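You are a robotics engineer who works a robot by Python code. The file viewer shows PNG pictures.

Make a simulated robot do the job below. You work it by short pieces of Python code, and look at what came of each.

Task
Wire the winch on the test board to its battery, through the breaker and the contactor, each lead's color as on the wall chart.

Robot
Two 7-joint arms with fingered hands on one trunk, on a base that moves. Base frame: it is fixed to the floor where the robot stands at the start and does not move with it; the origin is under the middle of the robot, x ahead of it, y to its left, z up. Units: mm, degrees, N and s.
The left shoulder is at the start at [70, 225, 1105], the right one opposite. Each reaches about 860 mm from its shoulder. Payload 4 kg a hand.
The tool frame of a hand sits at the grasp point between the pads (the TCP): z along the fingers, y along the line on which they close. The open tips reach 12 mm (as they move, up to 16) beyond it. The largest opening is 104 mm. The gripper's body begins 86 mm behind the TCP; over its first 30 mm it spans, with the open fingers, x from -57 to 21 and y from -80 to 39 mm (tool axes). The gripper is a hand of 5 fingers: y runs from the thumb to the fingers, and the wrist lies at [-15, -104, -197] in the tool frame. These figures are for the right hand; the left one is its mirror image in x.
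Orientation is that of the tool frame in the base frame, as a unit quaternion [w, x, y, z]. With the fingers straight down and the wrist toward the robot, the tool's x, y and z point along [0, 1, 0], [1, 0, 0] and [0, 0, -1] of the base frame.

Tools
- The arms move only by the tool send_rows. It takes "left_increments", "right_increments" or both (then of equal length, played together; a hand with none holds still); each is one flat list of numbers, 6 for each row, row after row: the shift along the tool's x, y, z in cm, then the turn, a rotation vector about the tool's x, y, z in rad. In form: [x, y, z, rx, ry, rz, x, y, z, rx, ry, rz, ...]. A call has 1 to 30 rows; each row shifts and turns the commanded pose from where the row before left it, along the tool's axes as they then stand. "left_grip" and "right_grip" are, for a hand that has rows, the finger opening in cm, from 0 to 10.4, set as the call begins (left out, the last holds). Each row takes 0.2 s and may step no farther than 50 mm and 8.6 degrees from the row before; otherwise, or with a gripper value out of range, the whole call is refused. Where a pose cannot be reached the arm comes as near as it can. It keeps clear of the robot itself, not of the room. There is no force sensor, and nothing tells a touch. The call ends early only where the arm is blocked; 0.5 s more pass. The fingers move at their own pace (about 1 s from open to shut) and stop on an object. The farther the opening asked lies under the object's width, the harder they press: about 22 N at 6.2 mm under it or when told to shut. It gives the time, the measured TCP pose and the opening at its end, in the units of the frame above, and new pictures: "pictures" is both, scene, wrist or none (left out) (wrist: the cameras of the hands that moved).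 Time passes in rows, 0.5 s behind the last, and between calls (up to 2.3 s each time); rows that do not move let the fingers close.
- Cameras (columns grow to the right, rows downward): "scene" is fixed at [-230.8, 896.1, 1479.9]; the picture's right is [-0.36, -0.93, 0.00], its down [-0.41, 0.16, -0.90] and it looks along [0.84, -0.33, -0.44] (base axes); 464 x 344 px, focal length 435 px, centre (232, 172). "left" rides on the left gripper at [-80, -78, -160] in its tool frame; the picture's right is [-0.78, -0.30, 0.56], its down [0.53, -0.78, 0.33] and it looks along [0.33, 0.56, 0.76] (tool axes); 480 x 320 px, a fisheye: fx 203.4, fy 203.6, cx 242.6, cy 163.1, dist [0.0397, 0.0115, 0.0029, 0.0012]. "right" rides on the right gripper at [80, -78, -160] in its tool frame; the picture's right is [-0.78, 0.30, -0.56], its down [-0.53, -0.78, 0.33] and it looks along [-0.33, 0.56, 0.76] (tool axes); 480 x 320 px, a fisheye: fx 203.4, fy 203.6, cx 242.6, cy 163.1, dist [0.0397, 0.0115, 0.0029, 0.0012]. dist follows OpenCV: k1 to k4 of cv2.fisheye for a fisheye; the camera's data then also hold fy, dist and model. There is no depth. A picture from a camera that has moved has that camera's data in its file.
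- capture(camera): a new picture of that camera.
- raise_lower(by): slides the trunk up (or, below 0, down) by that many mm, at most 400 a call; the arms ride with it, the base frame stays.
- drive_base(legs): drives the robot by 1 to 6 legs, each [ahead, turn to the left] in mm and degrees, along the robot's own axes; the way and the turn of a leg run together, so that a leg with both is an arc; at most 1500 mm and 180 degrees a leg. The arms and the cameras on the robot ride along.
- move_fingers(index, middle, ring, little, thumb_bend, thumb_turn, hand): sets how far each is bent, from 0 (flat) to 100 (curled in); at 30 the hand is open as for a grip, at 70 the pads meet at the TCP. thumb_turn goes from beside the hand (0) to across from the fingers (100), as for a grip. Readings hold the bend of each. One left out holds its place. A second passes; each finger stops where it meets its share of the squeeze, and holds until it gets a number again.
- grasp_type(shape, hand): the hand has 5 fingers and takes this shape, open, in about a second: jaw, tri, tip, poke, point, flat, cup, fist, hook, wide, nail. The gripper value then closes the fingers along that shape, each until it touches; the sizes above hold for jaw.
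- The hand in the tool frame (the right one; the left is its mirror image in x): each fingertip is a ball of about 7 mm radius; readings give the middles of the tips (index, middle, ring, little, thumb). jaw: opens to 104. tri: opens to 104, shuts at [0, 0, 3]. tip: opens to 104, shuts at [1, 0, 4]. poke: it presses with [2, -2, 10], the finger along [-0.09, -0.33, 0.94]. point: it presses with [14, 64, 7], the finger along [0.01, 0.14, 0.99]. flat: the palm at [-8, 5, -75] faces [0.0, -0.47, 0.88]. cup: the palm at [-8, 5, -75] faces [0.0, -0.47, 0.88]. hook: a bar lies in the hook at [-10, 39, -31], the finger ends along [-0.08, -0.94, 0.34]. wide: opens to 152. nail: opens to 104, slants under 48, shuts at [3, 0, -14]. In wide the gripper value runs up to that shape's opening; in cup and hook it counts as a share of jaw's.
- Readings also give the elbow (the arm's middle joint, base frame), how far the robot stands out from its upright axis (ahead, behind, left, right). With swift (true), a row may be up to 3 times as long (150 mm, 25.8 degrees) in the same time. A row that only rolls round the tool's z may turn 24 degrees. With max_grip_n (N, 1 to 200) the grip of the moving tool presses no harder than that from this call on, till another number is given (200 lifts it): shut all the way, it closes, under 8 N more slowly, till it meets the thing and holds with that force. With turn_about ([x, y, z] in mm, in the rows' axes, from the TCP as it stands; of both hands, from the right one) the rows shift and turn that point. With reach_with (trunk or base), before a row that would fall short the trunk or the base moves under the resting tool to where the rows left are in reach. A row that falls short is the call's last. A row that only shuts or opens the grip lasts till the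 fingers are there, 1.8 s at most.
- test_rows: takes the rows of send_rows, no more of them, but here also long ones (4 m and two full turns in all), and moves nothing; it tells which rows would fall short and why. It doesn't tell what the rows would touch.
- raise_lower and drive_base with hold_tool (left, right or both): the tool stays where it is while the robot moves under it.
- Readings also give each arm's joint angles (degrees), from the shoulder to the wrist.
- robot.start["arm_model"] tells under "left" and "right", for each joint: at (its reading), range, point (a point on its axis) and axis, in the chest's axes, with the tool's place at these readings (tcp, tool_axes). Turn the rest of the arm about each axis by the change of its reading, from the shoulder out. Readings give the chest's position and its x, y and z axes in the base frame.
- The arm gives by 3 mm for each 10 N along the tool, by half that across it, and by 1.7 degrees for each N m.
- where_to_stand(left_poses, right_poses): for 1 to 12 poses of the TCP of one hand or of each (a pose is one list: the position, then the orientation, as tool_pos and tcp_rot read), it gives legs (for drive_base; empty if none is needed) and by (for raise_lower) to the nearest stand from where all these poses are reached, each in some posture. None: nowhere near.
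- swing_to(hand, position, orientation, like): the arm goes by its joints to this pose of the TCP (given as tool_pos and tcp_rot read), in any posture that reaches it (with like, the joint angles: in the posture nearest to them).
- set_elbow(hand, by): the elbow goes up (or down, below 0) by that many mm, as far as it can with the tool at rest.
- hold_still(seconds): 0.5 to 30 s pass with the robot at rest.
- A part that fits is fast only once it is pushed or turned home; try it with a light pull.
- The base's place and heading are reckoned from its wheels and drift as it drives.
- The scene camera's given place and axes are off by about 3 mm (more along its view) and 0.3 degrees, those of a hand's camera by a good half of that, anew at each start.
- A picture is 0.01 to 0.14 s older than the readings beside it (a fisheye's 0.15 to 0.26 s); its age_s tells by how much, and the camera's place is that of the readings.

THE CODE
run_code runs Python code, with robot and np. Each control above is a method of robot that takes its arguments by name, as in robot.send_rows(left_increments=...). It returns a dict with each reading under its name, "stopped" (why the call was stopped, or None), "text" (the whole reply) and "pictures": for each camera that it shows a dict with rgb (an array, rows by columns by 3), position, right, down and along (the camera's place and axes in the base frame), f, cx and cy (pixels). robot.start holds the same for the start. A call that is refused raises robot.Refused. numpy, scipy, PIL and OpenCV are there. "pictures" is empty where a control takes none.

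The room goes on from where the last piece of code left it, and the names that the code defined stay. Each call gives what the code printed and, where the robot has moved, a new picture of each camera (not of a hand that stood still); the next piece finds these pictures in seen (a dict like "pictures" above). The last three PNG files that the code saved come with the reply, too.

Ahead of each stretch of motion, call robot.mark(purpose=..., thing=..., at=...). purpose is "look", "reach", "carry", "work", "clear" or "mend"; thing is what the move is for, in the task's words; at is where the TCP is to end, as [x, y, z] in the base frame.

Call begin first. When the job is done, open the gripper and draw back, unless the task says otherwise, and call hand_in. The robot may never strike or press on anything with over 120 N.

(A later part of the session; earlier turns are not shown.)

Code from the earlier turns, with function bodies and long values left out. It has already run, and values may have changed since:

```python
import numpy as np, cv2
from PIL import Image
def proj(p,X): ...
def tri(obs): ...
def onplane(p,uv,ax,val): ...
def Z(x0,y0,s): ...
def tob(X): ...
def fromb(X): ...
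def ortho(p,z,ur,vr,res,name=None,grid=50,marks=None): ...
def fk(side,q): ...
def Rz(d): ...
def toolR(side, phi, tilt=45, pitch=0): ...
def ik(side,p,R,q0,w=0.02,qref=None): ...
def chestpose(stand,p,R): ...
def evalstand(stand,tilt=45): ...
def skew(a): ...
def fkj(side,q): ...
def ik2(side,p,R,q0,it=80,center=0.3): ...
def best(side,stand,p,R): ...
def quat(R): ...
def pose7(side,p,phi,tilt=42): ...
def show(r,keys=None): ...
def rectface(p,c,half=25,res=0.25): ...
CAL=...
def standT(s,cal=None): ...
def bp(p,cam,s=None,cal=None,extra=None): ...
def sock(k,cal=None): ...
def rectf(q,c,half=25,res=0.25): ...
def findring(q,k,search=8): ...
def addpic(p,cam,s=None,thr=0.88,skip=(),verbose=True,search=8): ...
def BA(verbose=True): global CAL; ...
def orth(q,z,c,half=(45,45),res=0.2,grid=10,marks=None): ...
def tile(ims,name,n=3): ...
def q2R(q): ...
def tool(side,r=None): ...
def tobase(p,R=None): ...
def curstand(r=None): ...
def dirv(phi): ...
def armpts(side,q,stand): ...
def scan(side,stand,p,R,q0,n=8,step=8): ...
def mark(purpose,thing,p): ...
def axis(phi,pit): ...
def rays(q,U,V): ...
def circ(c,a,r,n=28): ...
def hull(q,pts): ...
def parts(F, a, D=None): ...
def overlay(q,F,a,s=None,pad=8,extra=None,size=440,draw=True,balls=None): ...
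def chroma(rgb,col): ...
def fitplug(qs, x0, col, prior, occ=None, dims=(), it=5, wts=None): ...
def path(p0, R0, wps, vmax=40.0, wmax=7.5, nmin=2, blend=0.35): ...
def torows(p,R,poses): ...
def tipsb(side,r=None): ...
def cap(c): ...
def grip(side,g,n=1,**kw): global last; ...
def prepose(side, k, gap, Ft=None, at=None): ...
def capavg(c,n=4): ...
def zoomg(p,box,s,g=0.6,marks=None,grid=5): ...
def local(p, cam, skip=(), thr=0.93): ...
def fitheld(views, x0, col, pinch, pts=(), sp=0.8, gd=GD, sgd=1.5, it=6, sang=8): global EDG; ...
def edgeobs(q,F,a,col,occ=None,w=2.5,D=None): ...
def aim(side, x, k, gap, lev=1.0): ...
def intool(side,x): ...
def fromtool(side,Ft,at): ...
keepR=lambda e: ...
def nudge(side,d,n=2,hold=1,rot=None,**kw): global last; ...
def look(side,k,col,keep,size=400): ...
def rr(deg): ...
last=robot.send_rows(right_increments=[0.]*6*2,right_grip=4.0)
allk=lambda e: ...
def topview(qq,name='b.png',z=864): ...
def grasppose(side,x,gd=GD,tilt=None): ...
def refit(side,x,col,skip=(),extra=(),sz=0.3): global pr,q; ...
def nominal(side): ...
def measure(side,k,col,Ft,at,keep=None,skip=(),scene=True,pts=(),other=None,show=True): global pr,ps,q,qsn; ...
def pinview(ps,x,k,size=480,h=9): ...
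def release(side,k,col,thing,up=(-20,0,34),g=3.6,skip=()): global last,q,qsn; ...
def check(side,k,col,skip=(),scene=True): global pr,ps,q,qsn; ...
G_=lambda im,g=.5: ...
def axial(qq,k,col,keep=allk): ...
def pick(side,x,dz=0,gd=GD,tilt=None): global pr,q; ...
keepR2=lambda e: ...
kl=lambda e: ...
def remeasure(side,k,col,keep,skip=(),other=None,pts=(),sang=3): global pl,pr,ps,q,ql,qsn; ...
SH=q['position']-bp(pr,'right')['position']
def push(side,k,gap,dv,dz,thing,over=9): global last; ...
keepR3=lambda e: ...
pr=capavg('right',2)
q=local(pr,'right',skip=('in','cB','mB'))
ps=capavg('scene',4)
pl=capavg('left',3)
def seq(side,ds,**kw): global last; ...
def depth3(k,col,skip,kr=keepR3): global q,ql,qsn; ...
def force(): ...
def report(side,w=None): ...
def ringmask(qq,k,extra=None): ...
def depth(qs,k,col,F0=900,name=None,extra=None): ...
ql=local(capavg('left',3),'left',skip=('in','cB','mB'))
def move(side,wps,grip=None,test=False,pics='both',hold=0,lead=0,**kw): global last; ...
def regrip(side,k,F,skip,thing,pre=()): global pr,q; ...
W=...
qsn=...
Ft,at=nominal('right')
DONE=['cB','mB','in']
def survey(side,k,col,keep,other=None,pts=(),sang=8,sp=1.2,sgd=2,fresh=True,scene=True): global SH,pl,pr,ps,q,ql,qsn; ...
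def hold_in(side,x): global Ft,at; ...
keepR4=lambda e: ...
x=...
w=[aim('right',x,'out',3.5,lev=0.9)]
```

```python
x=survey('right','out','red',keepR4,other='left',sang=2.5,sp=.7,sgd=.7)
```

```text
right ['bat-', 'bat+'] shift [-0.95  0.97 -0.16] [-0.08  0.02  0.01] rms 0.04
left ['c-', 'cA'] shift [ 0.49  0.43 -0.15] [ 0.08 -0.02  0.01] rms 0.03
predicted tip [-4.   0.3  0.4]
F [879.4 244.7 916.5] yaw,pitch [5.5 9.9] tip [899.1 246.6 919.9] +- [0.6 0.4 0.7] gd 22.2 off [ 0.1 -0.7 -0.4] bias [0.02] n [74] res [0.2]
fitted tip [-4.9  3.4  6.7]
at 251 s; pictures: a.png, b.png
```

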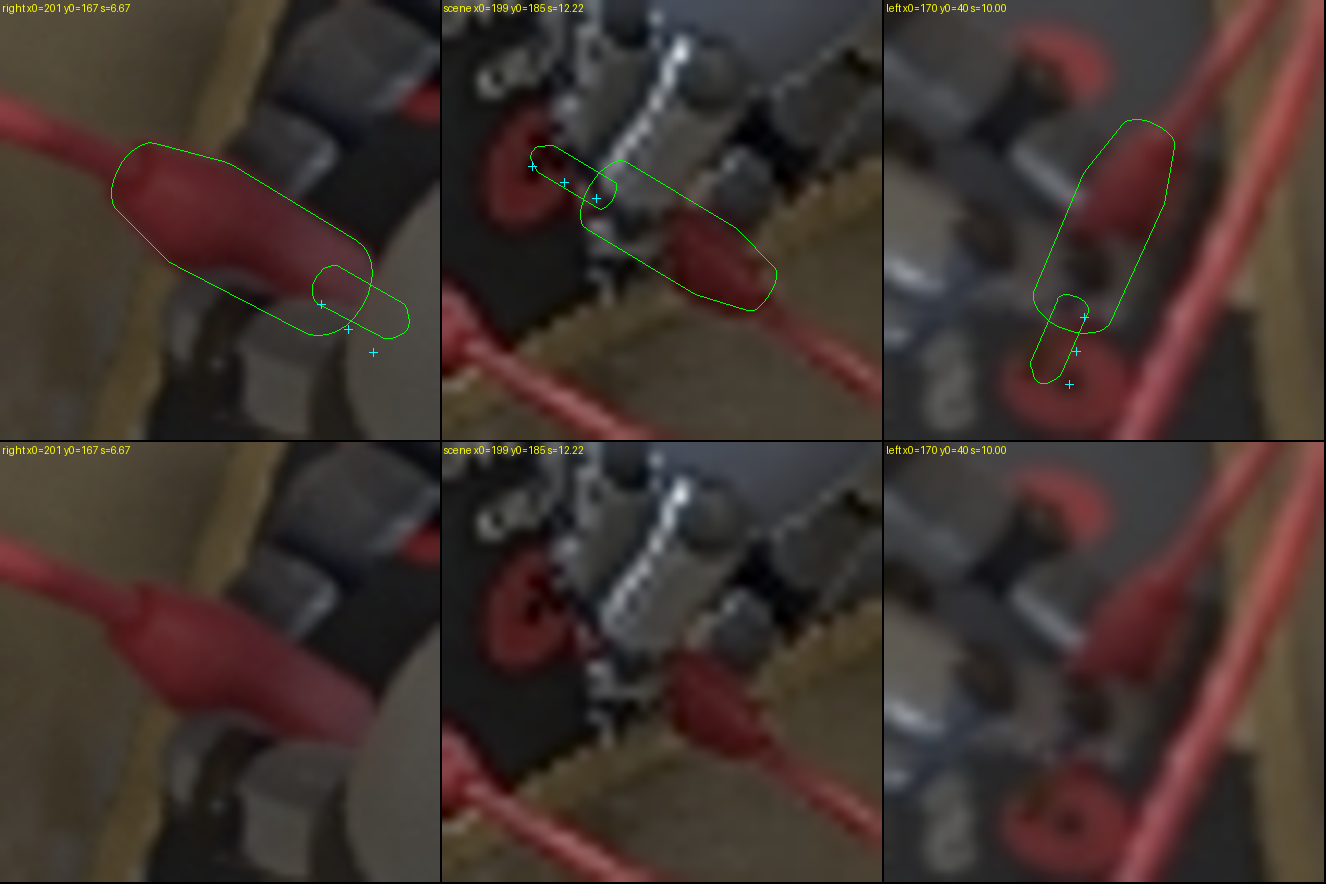

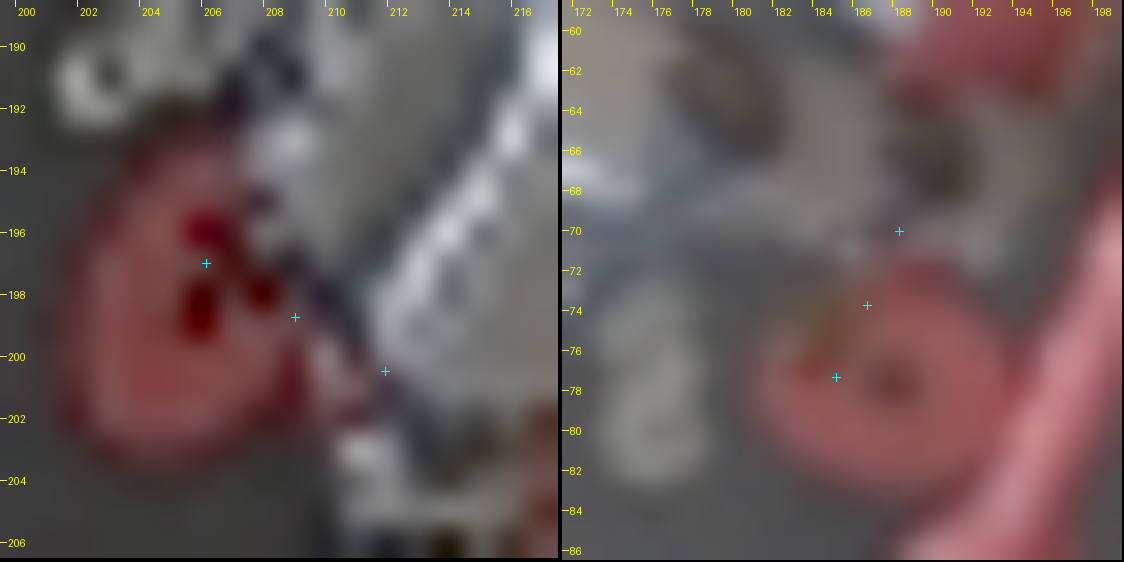

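```python
x1=survey('right','out','red',keepR4,other='left',fresh=False,sang=12,sp=1.2,sgd=1,pts=[('s',20,(205.9,195.7),0.35),('o',20,(183.8,77.0),0.5)])
hold_in('right',x1)
x=survey('right','out','red',keepR4,other='left',sang=4,sp=.7,sgd=.7)
```

```text
predicted tip [-4.   0.3  0.4]
F [879.5 244.5 917.2] yaw,pitch [ 4.7 12.1] tip [898.9 246.1 921.4] +- [0.7 0.4 0.7] gd 22.4 off [ 0.2 -0.6 -0.6] bias [-0.05] n [76] res [0.24, 1.74, 1.06]
fitted tip [-5.1  2.9  8.1]
right ['bat-', 'bat+'] shift [-0.95  0.98 -0.13] [-0.08  0.02  0.01] rms 0.04
left ['c-', 'cA'] shift [ 0.48  0.43 -0.16] [ 0.08 -0.02  0.01] rms 0.03
predicted tip [-5.1  2.9  8.2]
F [879.2 244.6 918. ] yaw,pitch [ 5.5 14.5] tip [898.4 246.5 923. ] +- [0.5 0.4 0.7] gd 22.4 off [ 0.  -0.2 -0.1] bias [0.03] n [78] res [0.2]
fitted tip [-5.6  3.3  9.8]
at 255 s; pictures: a.png, b.png
```

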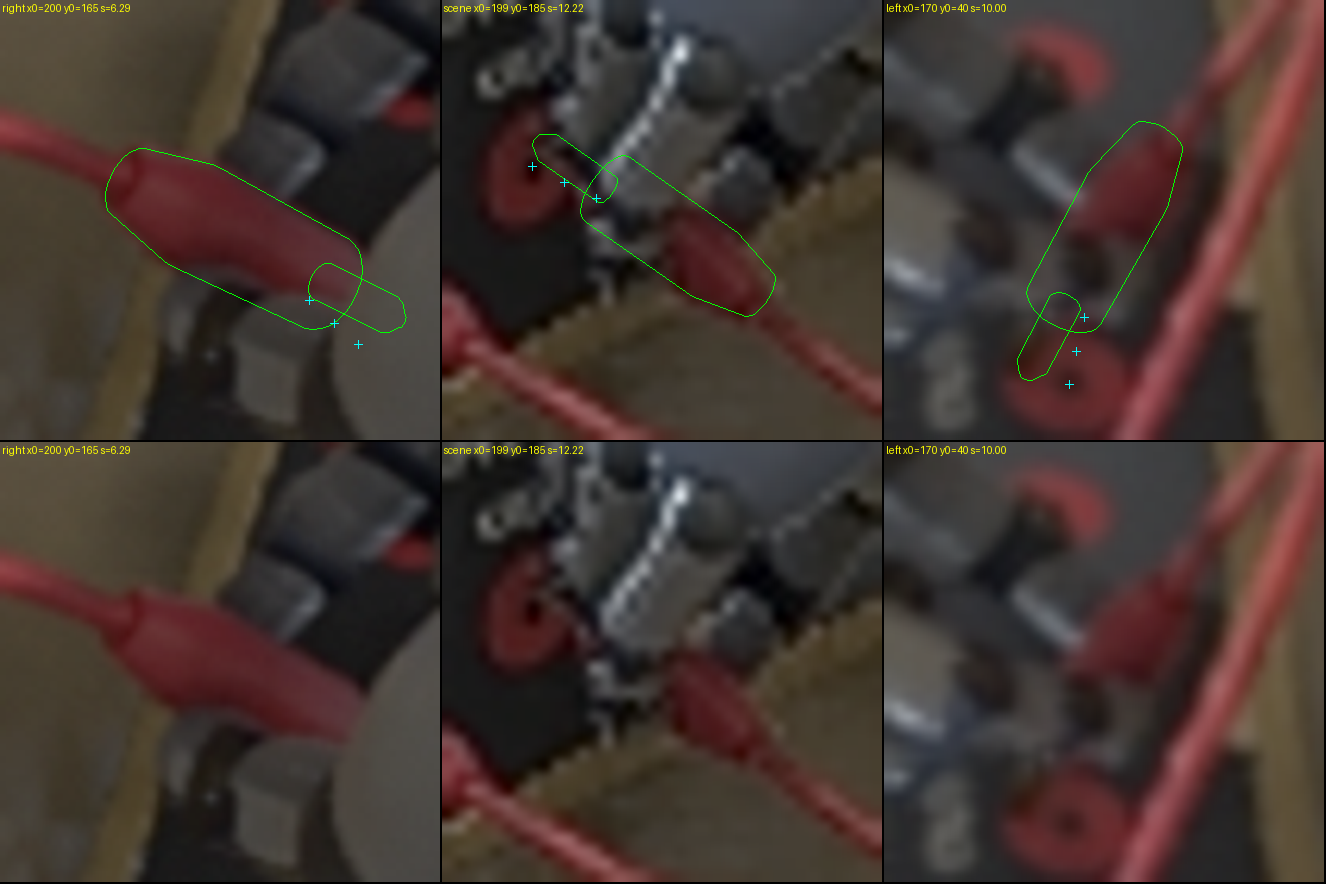

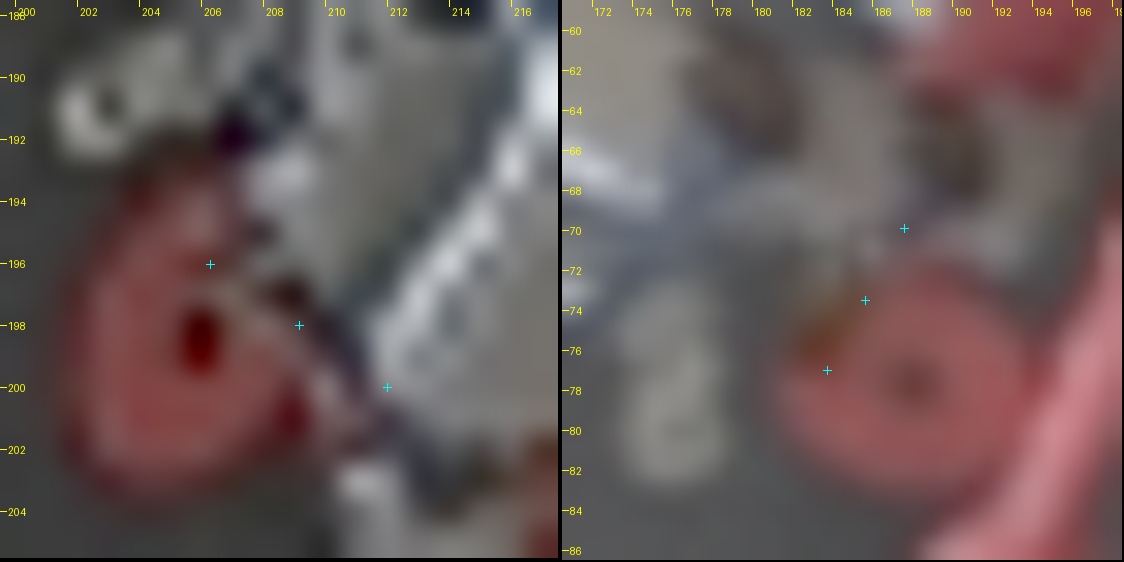

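```python
pL_,R=tool('right'); hold_in('right',x)
move('right',[(pL_+[2.5,-3.0,-10.5],R)],vmax=5,pics='none',hold=1)
x=survey('right','out','red',keepR4,other='left',sang=4,sp=.7,sgd=.7)
```

```text
right t 258.2 stop None p [861.  243.4 907.6] open 12.6 q [ 54.  26. -71.  80.  45. -43. -21.] elbow [ 656. -137. 1125.] chest z 1299.7
 err [ 0.85 -0.22  0.1 ] [-0.08  0.02 -0.14]
 tips tool [0.5 9.9 4.1] [  1.4 -15.7   1.9] board [862.9 253.1 903.7] [859.7 227.7 905.4]
 push (u,v) from trunk lean ~N [-0.  1.]
right ['bat-', 'bat+'] shift [-0.55  0.27 -0.02] [-0.06 -0.01 -0.01] rms 0.02
left ['c-', 'cA'] shift [ 0.48  0.44 -0.1 ] [ 0.08 -0.01  0.01] rms 0.03
predicted tip [-1.8 -0.7 -0.5]
F [882.3 242.4 908.2] yaw,pitch [ 5.  15.9] tip [901.5 244.1 913.7] +- [0.6 0.4 0.7] gd 22.2 off [-0.2  1.9  0. ] bias [0.01] n [78] res [0.19]
fitted tip [-2.5  0.9  0.5]
at 259 s; pictures: scene, right, a.png, b.png
```

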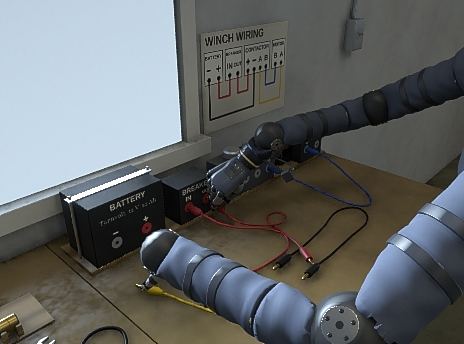

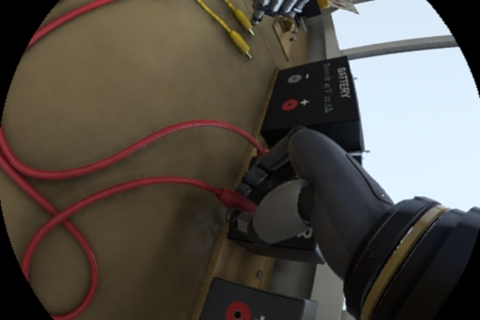

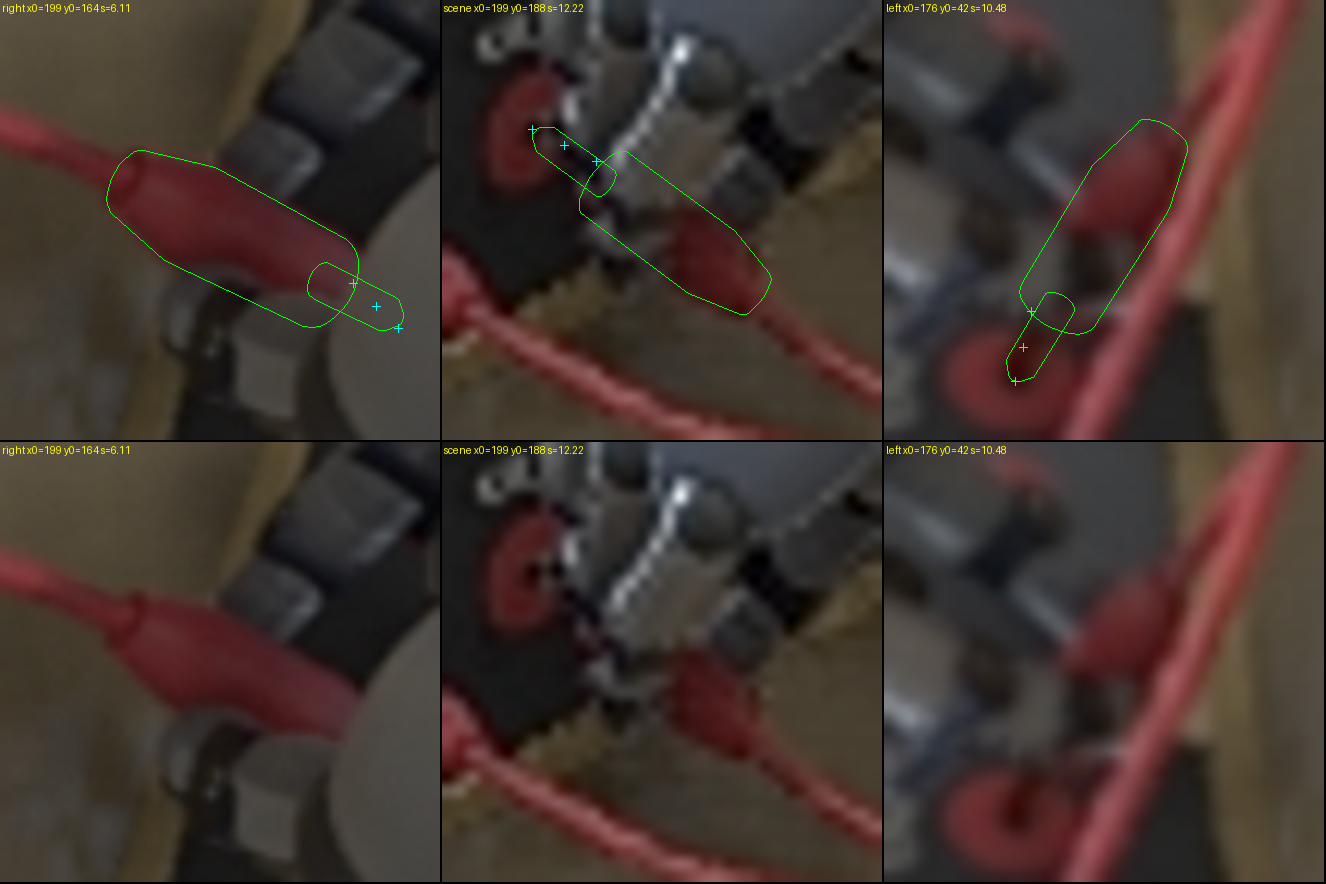

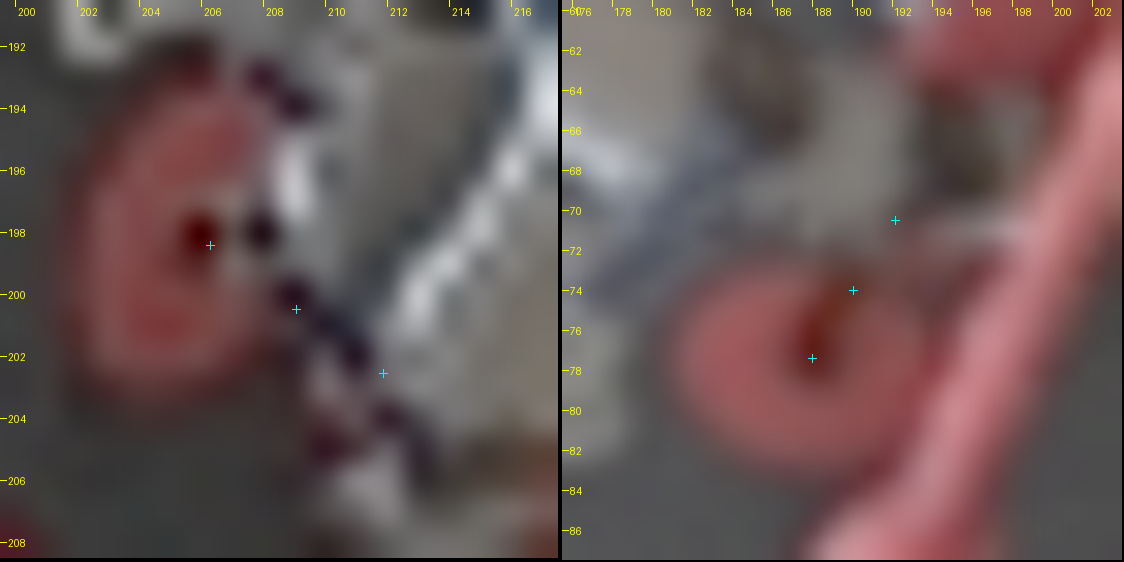

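```python
p0,_=tool('right'); mark('work','red lead plug into breaker OUT',p0+[21,2.5,10.5])
seq('right',[[2.5,-.5,-.6],[5.5,-.3,-.3],[7,.5,3],[8,1.5,6.5],[9,2.3,9.5],[11,2.5,10.5],[13,2.5,10.5],[13,2.5,10.5]]); print(tool('right')[0]-p0)
Ft,at=intool('right',np.r_[tool('right')[0]*[1,0,0]+[23.5,*sock('out')[1:]],0,0])
x=survey('right','out','red',keepR3,other='left',sang=5,sp=1,sgd=2)
```

```text
right t 261.4 stop None p [869.3 245.9 917.9] open 11.7 q [ 56.  26. -70.  78.  48. -43. -23.] elbow [ 661. -129. 1130.] chest z 1300.2
 tips tool [ 3.8 10.9  4.3] [  3.2 -14.4   2.7] board [868.4 256.8 912.3] [866.8 231.5 914.2]
 push (u,v) from trunk lean ~N [ 6. -1.]
[ 8.3431754   2.50627697 10.3       ]
right ['bat-', 'bat+'] shift [-0.46  0.57  0.92] [-0.09 -0.08 -0.03] rms 0.02
left ['c+', 'c-', 'cA'] shift [ 0.46  0.73 -0.31] [ 0.07 -0.05 -0.05] rms 0.05
predicted tip [8.3 0.6 0.9]
F [888.9 243.3 913.9] yaw,pitch [-0.1  2.8] tip [908.9 243.3 914.8] +- [1.7 1.7 2.6] gd 19.0 off [ 0.1 -0.3 -1.2] bias [-0.12] n [51] res [0.25]
fitted tip [4.9 0.1 1.6]
at 261 s; pictures: scene, right, a.png, b.png
```

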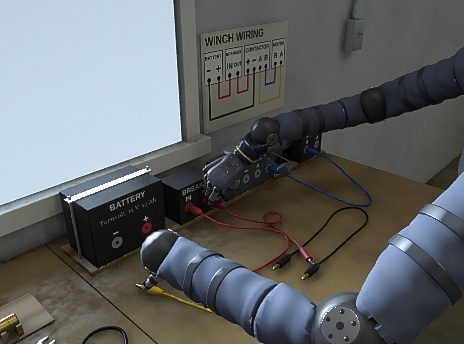

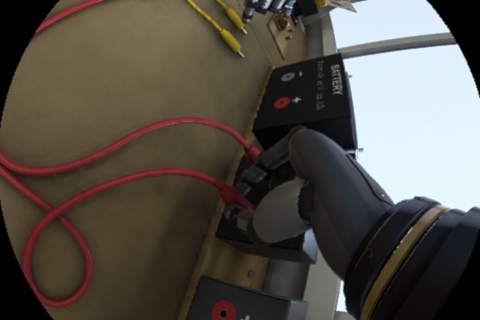

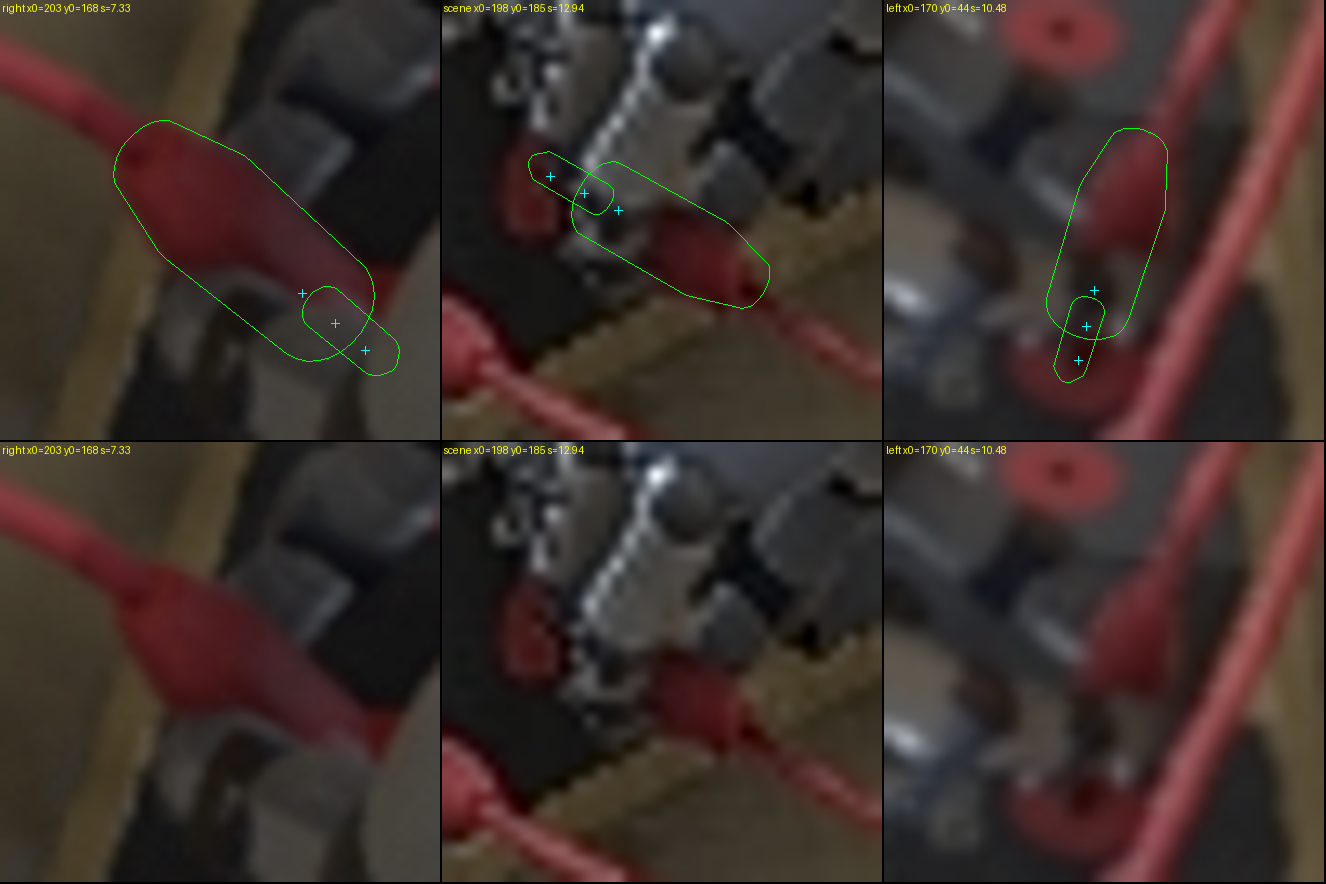

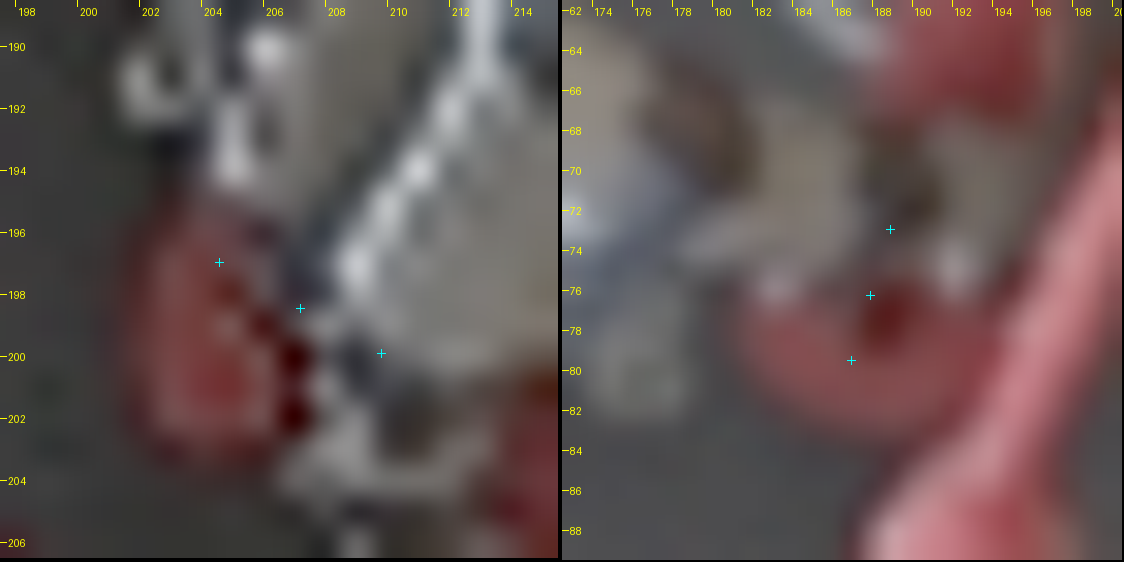

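```python
def homerows(side,L,first=()):
    # L: commanded advance in all; the last 16 mm go with the circling that seated the others
    s=1 if side=='right' else -1; Wm=W*[1,s,1]; a=L-16
    n=int(np.ceil(a/4)) if a>0.5 else 0
    return np.array(list(first)+[[a*(i+1)/n,0,0] for i in range(n)]+list(Wm+[a,0,0]))
p0,_=tool('right')
seq('right',homerows('right',20.5)); print(tool('right')[0]-p0)
def seated(side,k,col,keep,other=None):
    global q,qsn,ql
    s=sock(k); sk=tuple(DONE)+(k,); q=local(capavg(side,2),side,skip=sk); qsn=bp(capavg('scene',3),'scene'); qs=[q,qsn]
    if other: ql=local(capavg(other,3),other,skip=sk); qs.append(ql)
    x=fitheld([(q,ringmask(q,k,keep) if col=='red' else keep,1)],np.r_[s-[2,0,0],0,0],col,s-[24,0,0],sp=.5,gd=22,sgd=8,sang=2,it=8)
    tile([overlay(kk,s,axis(0,0),size=400,pad=7,draw=d,extra=[s]) for d in (True,False) for kk in qs],'a.png',len(qs)); return x
x=seated('right','out','red',keepR2,'left')
```

```text
right t 264.2 stop None p [882.  246.4 920.5] open 12.0 q [ 57.  25. -72.  74.  52. -41. -26.] elbow [ 666. -124. 1138.] chest z 1299.0
 tips tool [ 2.5 10.2  4. ] [  3.2 -14.4   2.7] board [882.1 256.7 915.8] [879.8 232.1 916.6]
 push (u,v) from trunk lean ~N [27. -0.]
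[12.73495014  0.56660828  2.6       ]
right ['bat-', 'bat+'] shift [-0.52  0.04 -0.05] [-0.06  0.02  0.03] rms 0.02
left ['c+', 'c-', 'cA'] shift [-0.26  0.45 -0.98] [-0.05 -0.1  -0.05] rms 0.06
F [902.8 243.5 913.1] yaw,pitch [-1.  -1.5] tip [922.8 243.2 912.6] +- [1.1 1.3 1.5] gd 22.8 off [0.  0.8 0.4] bias [0.13] n [53] res [0.28]
at 264 s; pictures: scene, right, a.png
```

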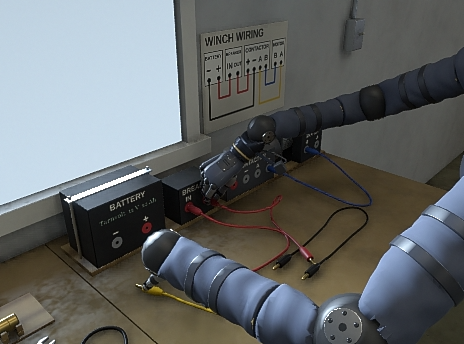

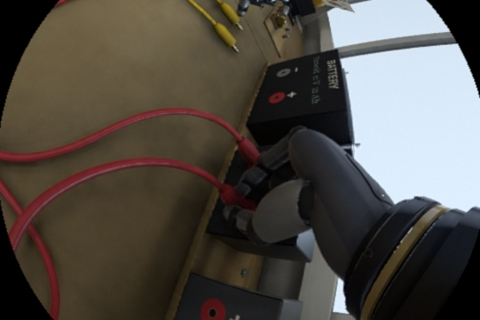

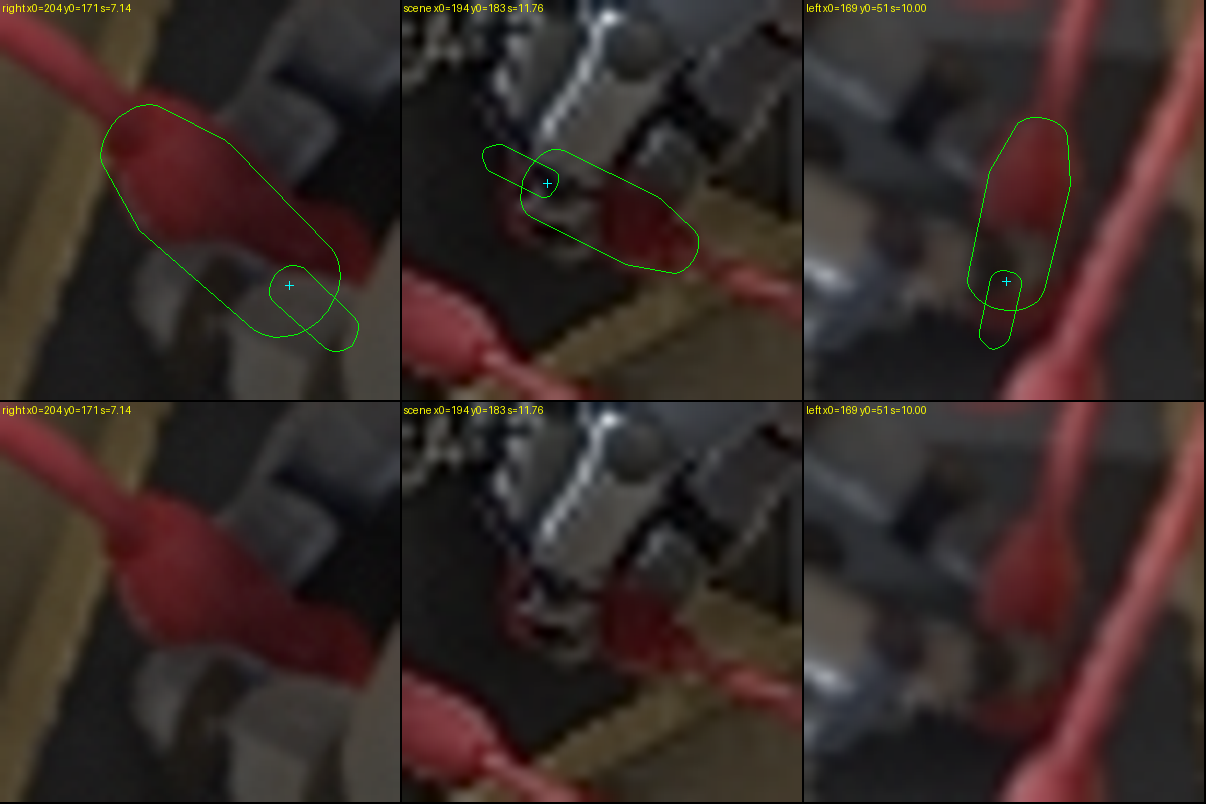

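```python
import inspect
print(tool('right'),tool('left'))
print(W)
```

```text
(array([882.03274691, 246.42871943, 920.5       ]), array([[-0.88979972,  0.04480189,  0.45414673],
       [ 0.04132095,  0.99899104, -0.01759192],
       [-0.45447667,  0.00311248, -0.8907532 ]])) (array([760.83102169, 522.50644725, 902.1       ]), array([[ 0.75144933,  0.31839209,  0.5778844 ],
       [ 0.25435174, -0.9479542 ,  0.1915412 ],
       [ 0.60879314,  0.0030524 , -0.79332313]]))
[[ 3.  -1.   0. ]
 [ 7.  -3.   0. ]
 [11.  -5.   0. ]
 [12.5 -5.  -2.5]
 [14.  -2.5 -3. ]
 [15.  -2.  -1. ]
 [16.  -4.   0. ]
 [16.  -6.  -1.5]
 [16.  -5.  -3.5]
 [16.  -3.5 -2. ]
 [16.  -3.5 -2. ]]
at 264 s; pictures: none, as the robot has not moved
```

```python
p,R=tool('right'); mark('work','red lead plug in breaker OUT',p)
seq('right',[[1,0,-1.5],[1.5,0,-2.5],[-5,1.5,-1.5],[-11,3,-1],[-16.5,3.5,-.5],[-16.5,3.5,-.5]],pictures='none')
x=seated('right','out','red',keepR4,'left')
```

```text
right t 265.6 stop None p [880.2 246.3 919.6] open 11.7 q [ 56.  26. -71.  76.  48. -42. -24.] elbow [ 661. -130. 1134.] chest z 1298.5
 tips tool [ 0.6 10.1  3.6] [  1.5 -14.5   2.3] board [881.9 256.3 916.1] [879.1 231.8 916.9]
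 push (u,v) from trunk lean ~N [-0.  1.]
right ['bat-', 'bat+'] shift [-0.17 -0.2  -0.1 ] [-0.03  0.01  0.01] rms 0.02
left ['c+', 'c-', 'cA'] shift [0.15 0.34 0.4 ] [-0.01  0.05  0.05] rms 0.04
F [902.7 243.2 913.1] yaw,pitch [-0.4 -1. ] tip [922.7 243.1 912.7] +- [0.9 1.1 1.3] gd 22.7 off [0.  0.2 0.2] bias [0.14] n [52] res [0.3]
at 266 s; pictures: scene, left, a.png
```

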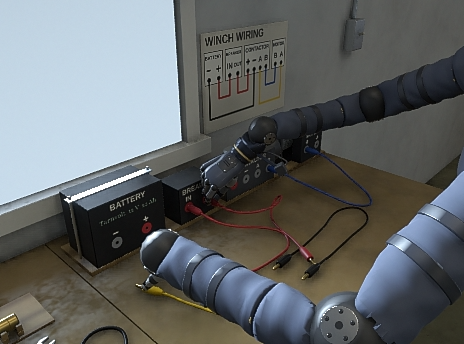

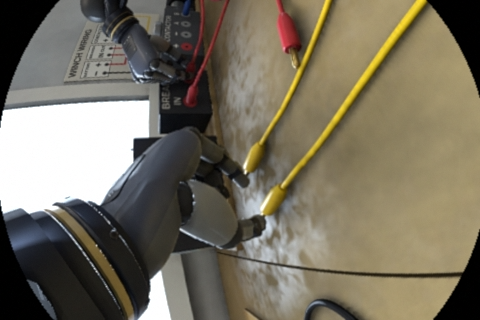

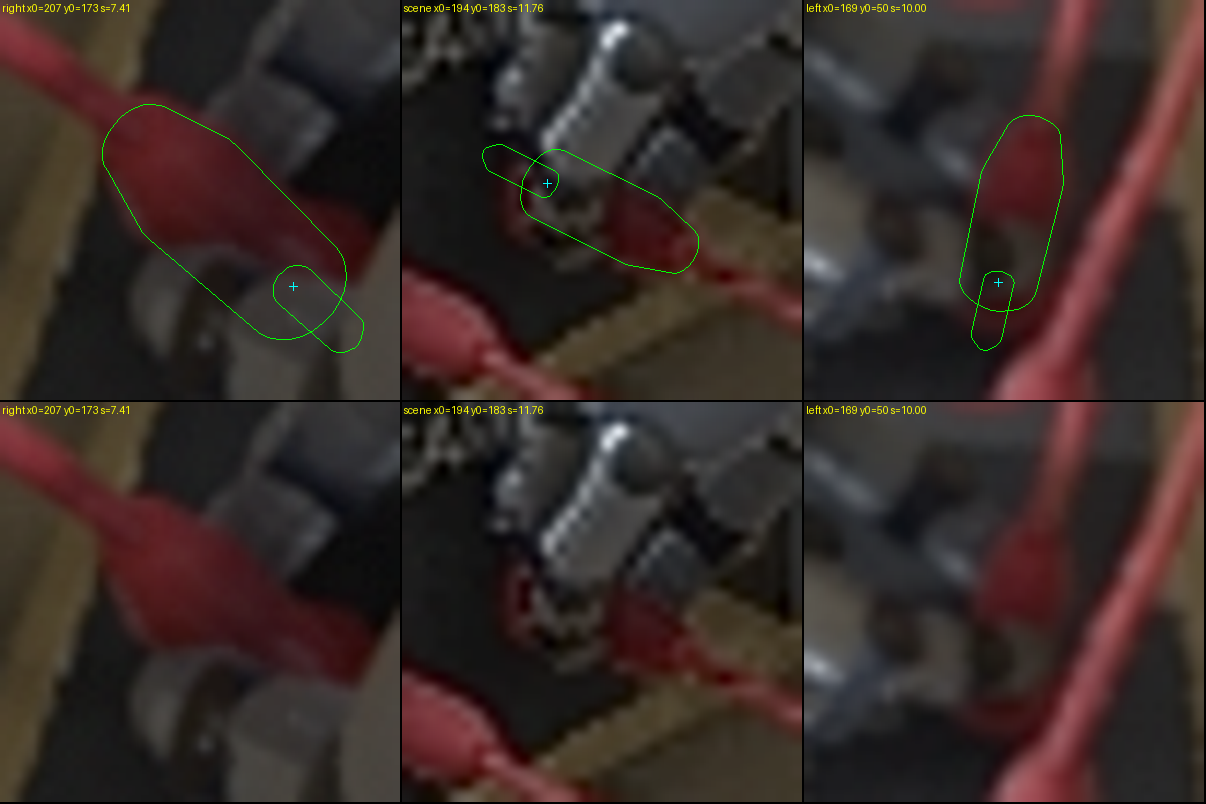

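```python
seq('right',[[-2,0,0],[-3.5,0,0],[-3.5,0,0]],pictures='none')
x=seated('right','out','red',keepR4,'left')
ps=capavg('scene',6); qsn=bp(ps,'scene'); topview(qsn)
Image.fromarray(zoomg(qsn,(250,190,380,290),8,g=0.7,grid=10)).save('c.png')
```

```text
right t 266.3 stop None p [879.7 246.8 918.6] open 11.2 q [ 56.  26. -71.  77.  48. -42. -23.] elbow [ 660. -132. 1136.] chest z 1298.9
 tips tool [ 0.6 10.1  3.6] [  0.2 -14.5   1.4] board [881.4 256.8 915.1] [879.3 232.3 917.3]
 push (u,v) from trunk lean ~N [-6.  1.]
right ['bat-', 'bat+'] shift [-0.68  0.27 -0.31] [-0.06  0.04  0.03] rms 0.01
left ['c+', 'c-', 'cA'] shift [0.16 0.3  0.44] [-0.01  0.06  0.05] rms 0.03
F [902.7 243.3 912.4] yaw,pitch [ 0.6 -2. ] tip [922.7 243.5 911.7] +- [1.  1.1 1.5] gd 22.7 off [-0.  -0.1 -0.1] bias [0.04] n [49] res [0.34]
at 266 s; pictures: scene, a.png, b.png, c.png
```

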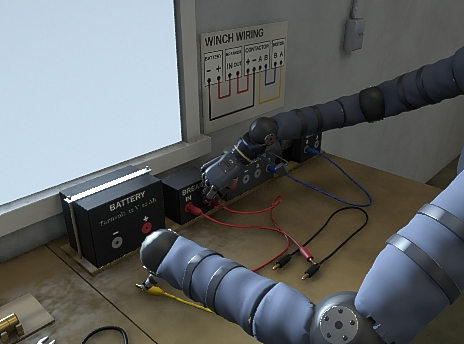

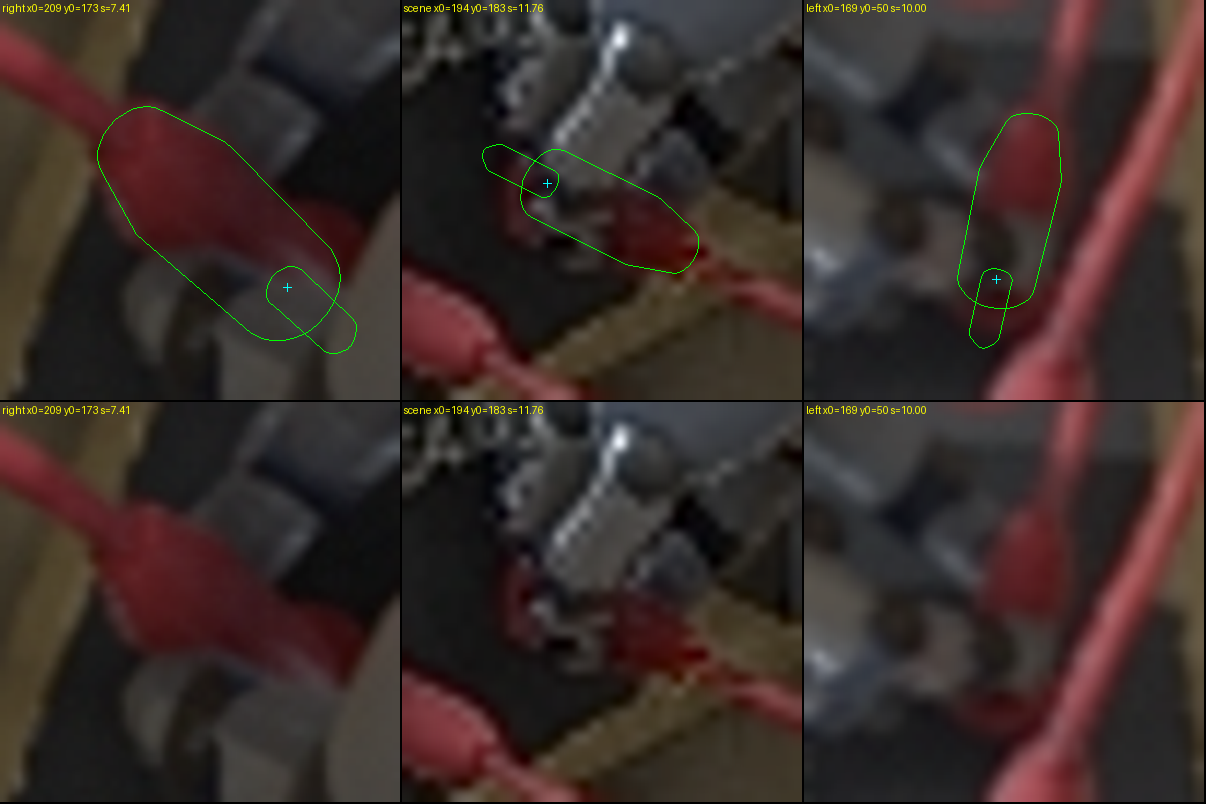

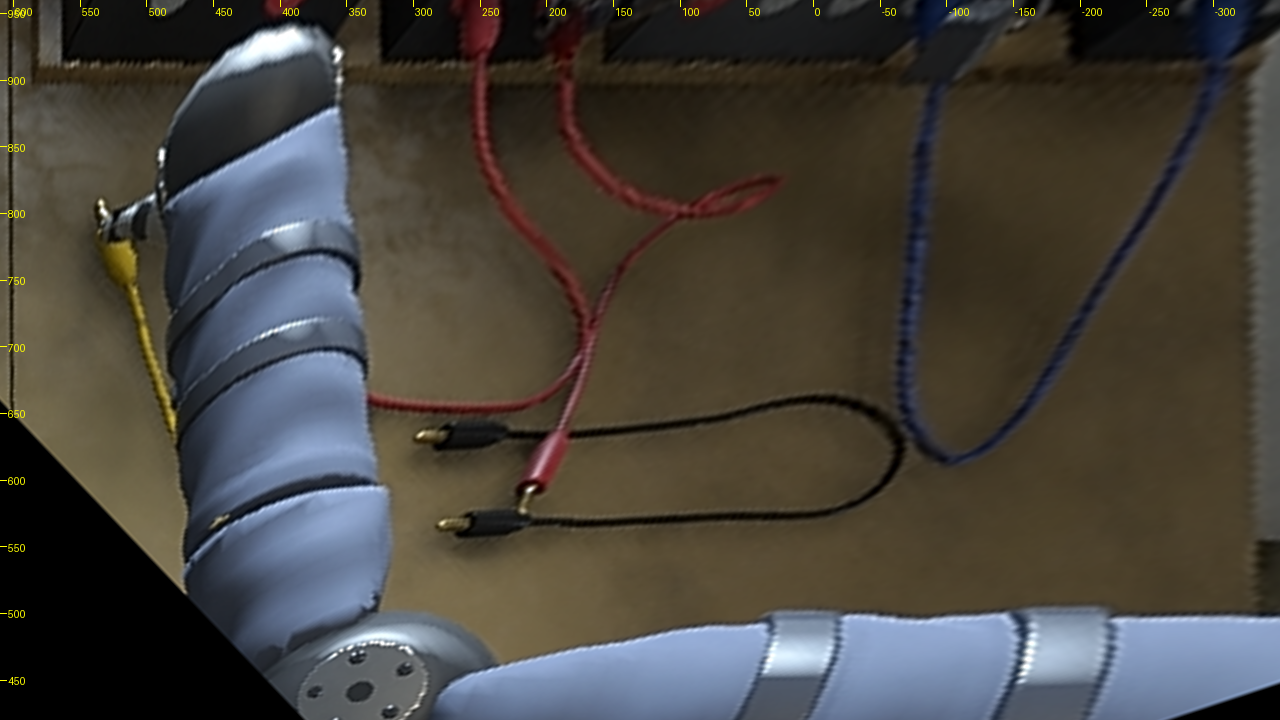

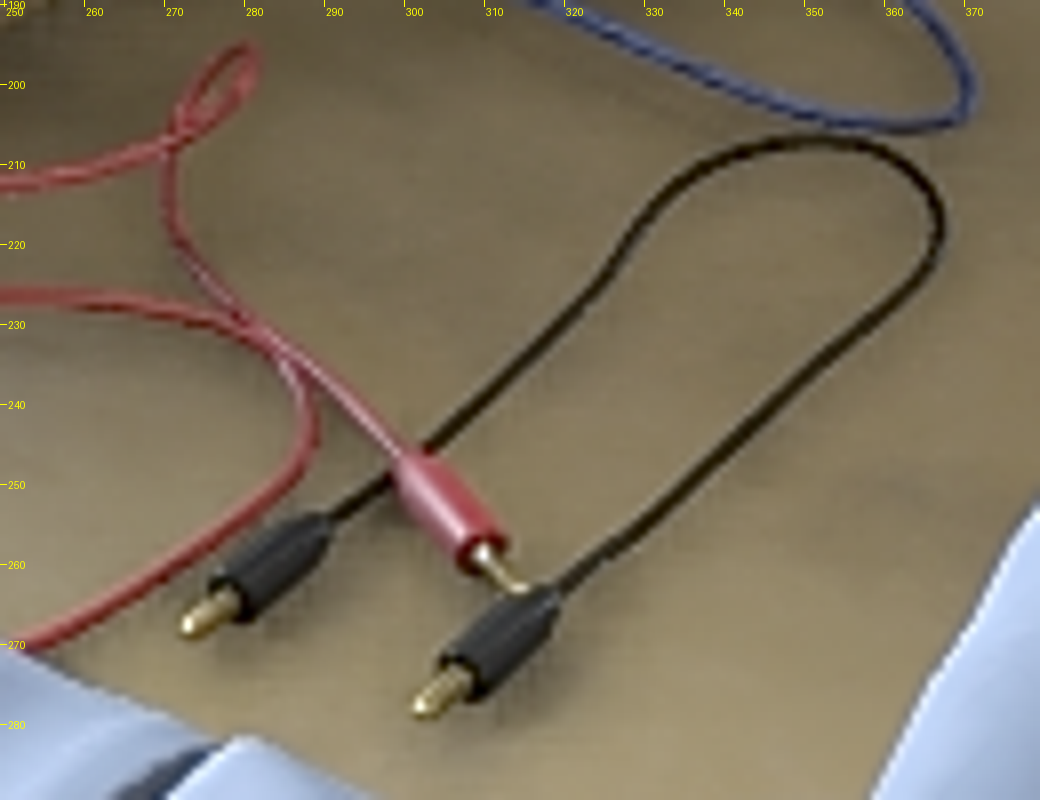

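```python
DONE.append('out')
print(last['text'][:1800])
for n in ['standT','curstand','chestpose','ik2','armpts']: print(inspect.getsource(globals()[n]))
print(CAL['stand'],curstand())
pr=capavg('right',2); qr=bp(pr,'right'); Image.fromarray(zoomg(qr,(0,0,480,320),2,g=0.8,grid=20)).save('a.png')
print(onplane(qsn,(309,258),867.2),onplane(qsn,(301,248),867.2))
xA=fitplug([qsn],np.r_[595,208,867.2,160,0],'red',[6,6,1,10,4],it=7)
tile([overlay(qsn,xA[:3],axis(*xA[3:]),size=500,pad=10)],'b.png',1)
```

```text
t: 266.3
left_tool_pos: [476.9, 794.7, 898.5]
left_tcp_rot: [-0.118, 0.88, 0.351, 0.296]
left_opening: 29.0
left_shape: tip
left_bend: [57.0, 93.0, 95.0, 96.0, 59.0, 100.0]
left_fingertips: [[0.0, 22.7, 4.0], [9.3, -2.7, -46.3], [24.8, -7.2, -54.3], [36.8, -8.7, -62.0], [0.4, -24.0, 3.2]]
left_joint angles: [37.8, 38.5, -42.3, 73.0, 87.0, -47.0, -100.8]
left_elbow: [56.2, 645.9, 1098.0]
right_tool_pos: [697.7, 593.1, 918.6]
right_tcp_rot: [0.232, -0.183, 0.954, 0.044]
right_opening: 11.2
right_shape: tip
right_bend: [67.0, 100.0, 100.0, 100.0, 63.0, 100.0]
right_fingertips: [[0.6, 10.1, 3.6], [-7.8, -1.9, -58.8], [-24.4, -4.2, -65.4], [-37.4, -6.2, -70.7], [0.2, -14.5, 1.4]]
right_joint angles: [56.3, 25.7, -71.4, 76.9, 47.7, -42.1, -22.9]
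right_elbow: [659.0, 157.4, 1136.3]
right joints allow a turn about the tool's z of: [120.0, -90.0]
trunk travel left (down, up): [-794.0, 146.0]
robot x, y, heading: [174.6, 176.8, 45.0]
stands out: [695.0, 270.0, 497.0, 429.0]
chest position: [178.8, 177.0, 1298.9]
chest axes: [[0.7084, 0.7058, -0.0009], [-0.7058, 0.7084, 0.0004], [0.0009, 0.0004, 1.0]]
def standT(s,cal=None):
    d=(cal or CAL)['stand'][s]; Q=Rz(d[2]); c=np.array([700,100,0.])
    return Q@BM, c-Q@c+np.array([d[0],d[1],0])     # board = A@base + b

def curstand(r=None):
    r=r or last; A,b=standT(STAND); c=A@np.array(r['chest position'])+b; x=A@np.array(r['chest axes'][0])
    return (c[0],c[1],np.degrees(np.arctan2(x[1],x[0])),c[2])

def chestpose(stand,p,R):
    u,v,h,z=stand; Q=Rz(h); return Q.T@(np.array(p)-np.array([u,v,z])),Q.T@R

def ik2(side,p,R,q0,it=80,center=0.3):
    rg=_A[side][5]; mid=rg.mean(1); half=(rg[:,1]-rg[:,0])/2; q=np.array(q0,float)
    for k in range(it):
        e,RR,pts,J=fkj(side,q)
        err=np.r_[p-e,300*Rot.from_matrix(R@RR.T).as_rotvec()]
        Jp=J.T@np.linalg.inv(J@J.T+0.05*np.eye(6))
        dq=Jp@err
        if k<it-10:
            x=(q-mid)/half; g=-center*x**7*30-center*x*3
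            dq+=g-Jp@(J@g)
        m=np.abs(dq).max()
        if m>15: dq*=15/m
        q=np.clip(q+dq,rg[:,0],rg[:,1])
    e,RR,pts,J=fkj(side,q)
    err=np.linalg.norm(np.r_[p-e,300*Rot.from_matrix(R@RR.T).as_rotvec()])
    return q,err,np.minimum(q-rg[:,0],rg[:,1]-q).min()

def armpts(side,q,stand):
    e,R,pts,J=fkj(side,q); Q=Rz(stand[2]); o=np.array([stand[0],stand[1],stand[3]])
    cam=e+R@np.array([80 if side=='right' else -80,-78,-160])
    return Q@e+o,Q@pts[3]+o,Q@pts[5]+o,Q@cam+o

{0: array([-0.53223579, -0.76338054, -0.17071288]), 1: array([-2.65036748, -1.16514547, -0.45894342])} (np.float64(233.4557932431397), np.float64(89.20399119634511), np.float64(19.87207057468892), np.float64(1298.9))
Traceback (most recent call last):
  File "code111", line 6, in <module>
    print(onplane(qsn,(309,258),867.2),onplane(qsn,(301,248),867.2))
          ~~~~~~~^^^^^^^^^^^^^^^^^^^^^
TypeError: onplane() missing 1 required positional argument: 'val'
at 266 s; pictures: a.png
```

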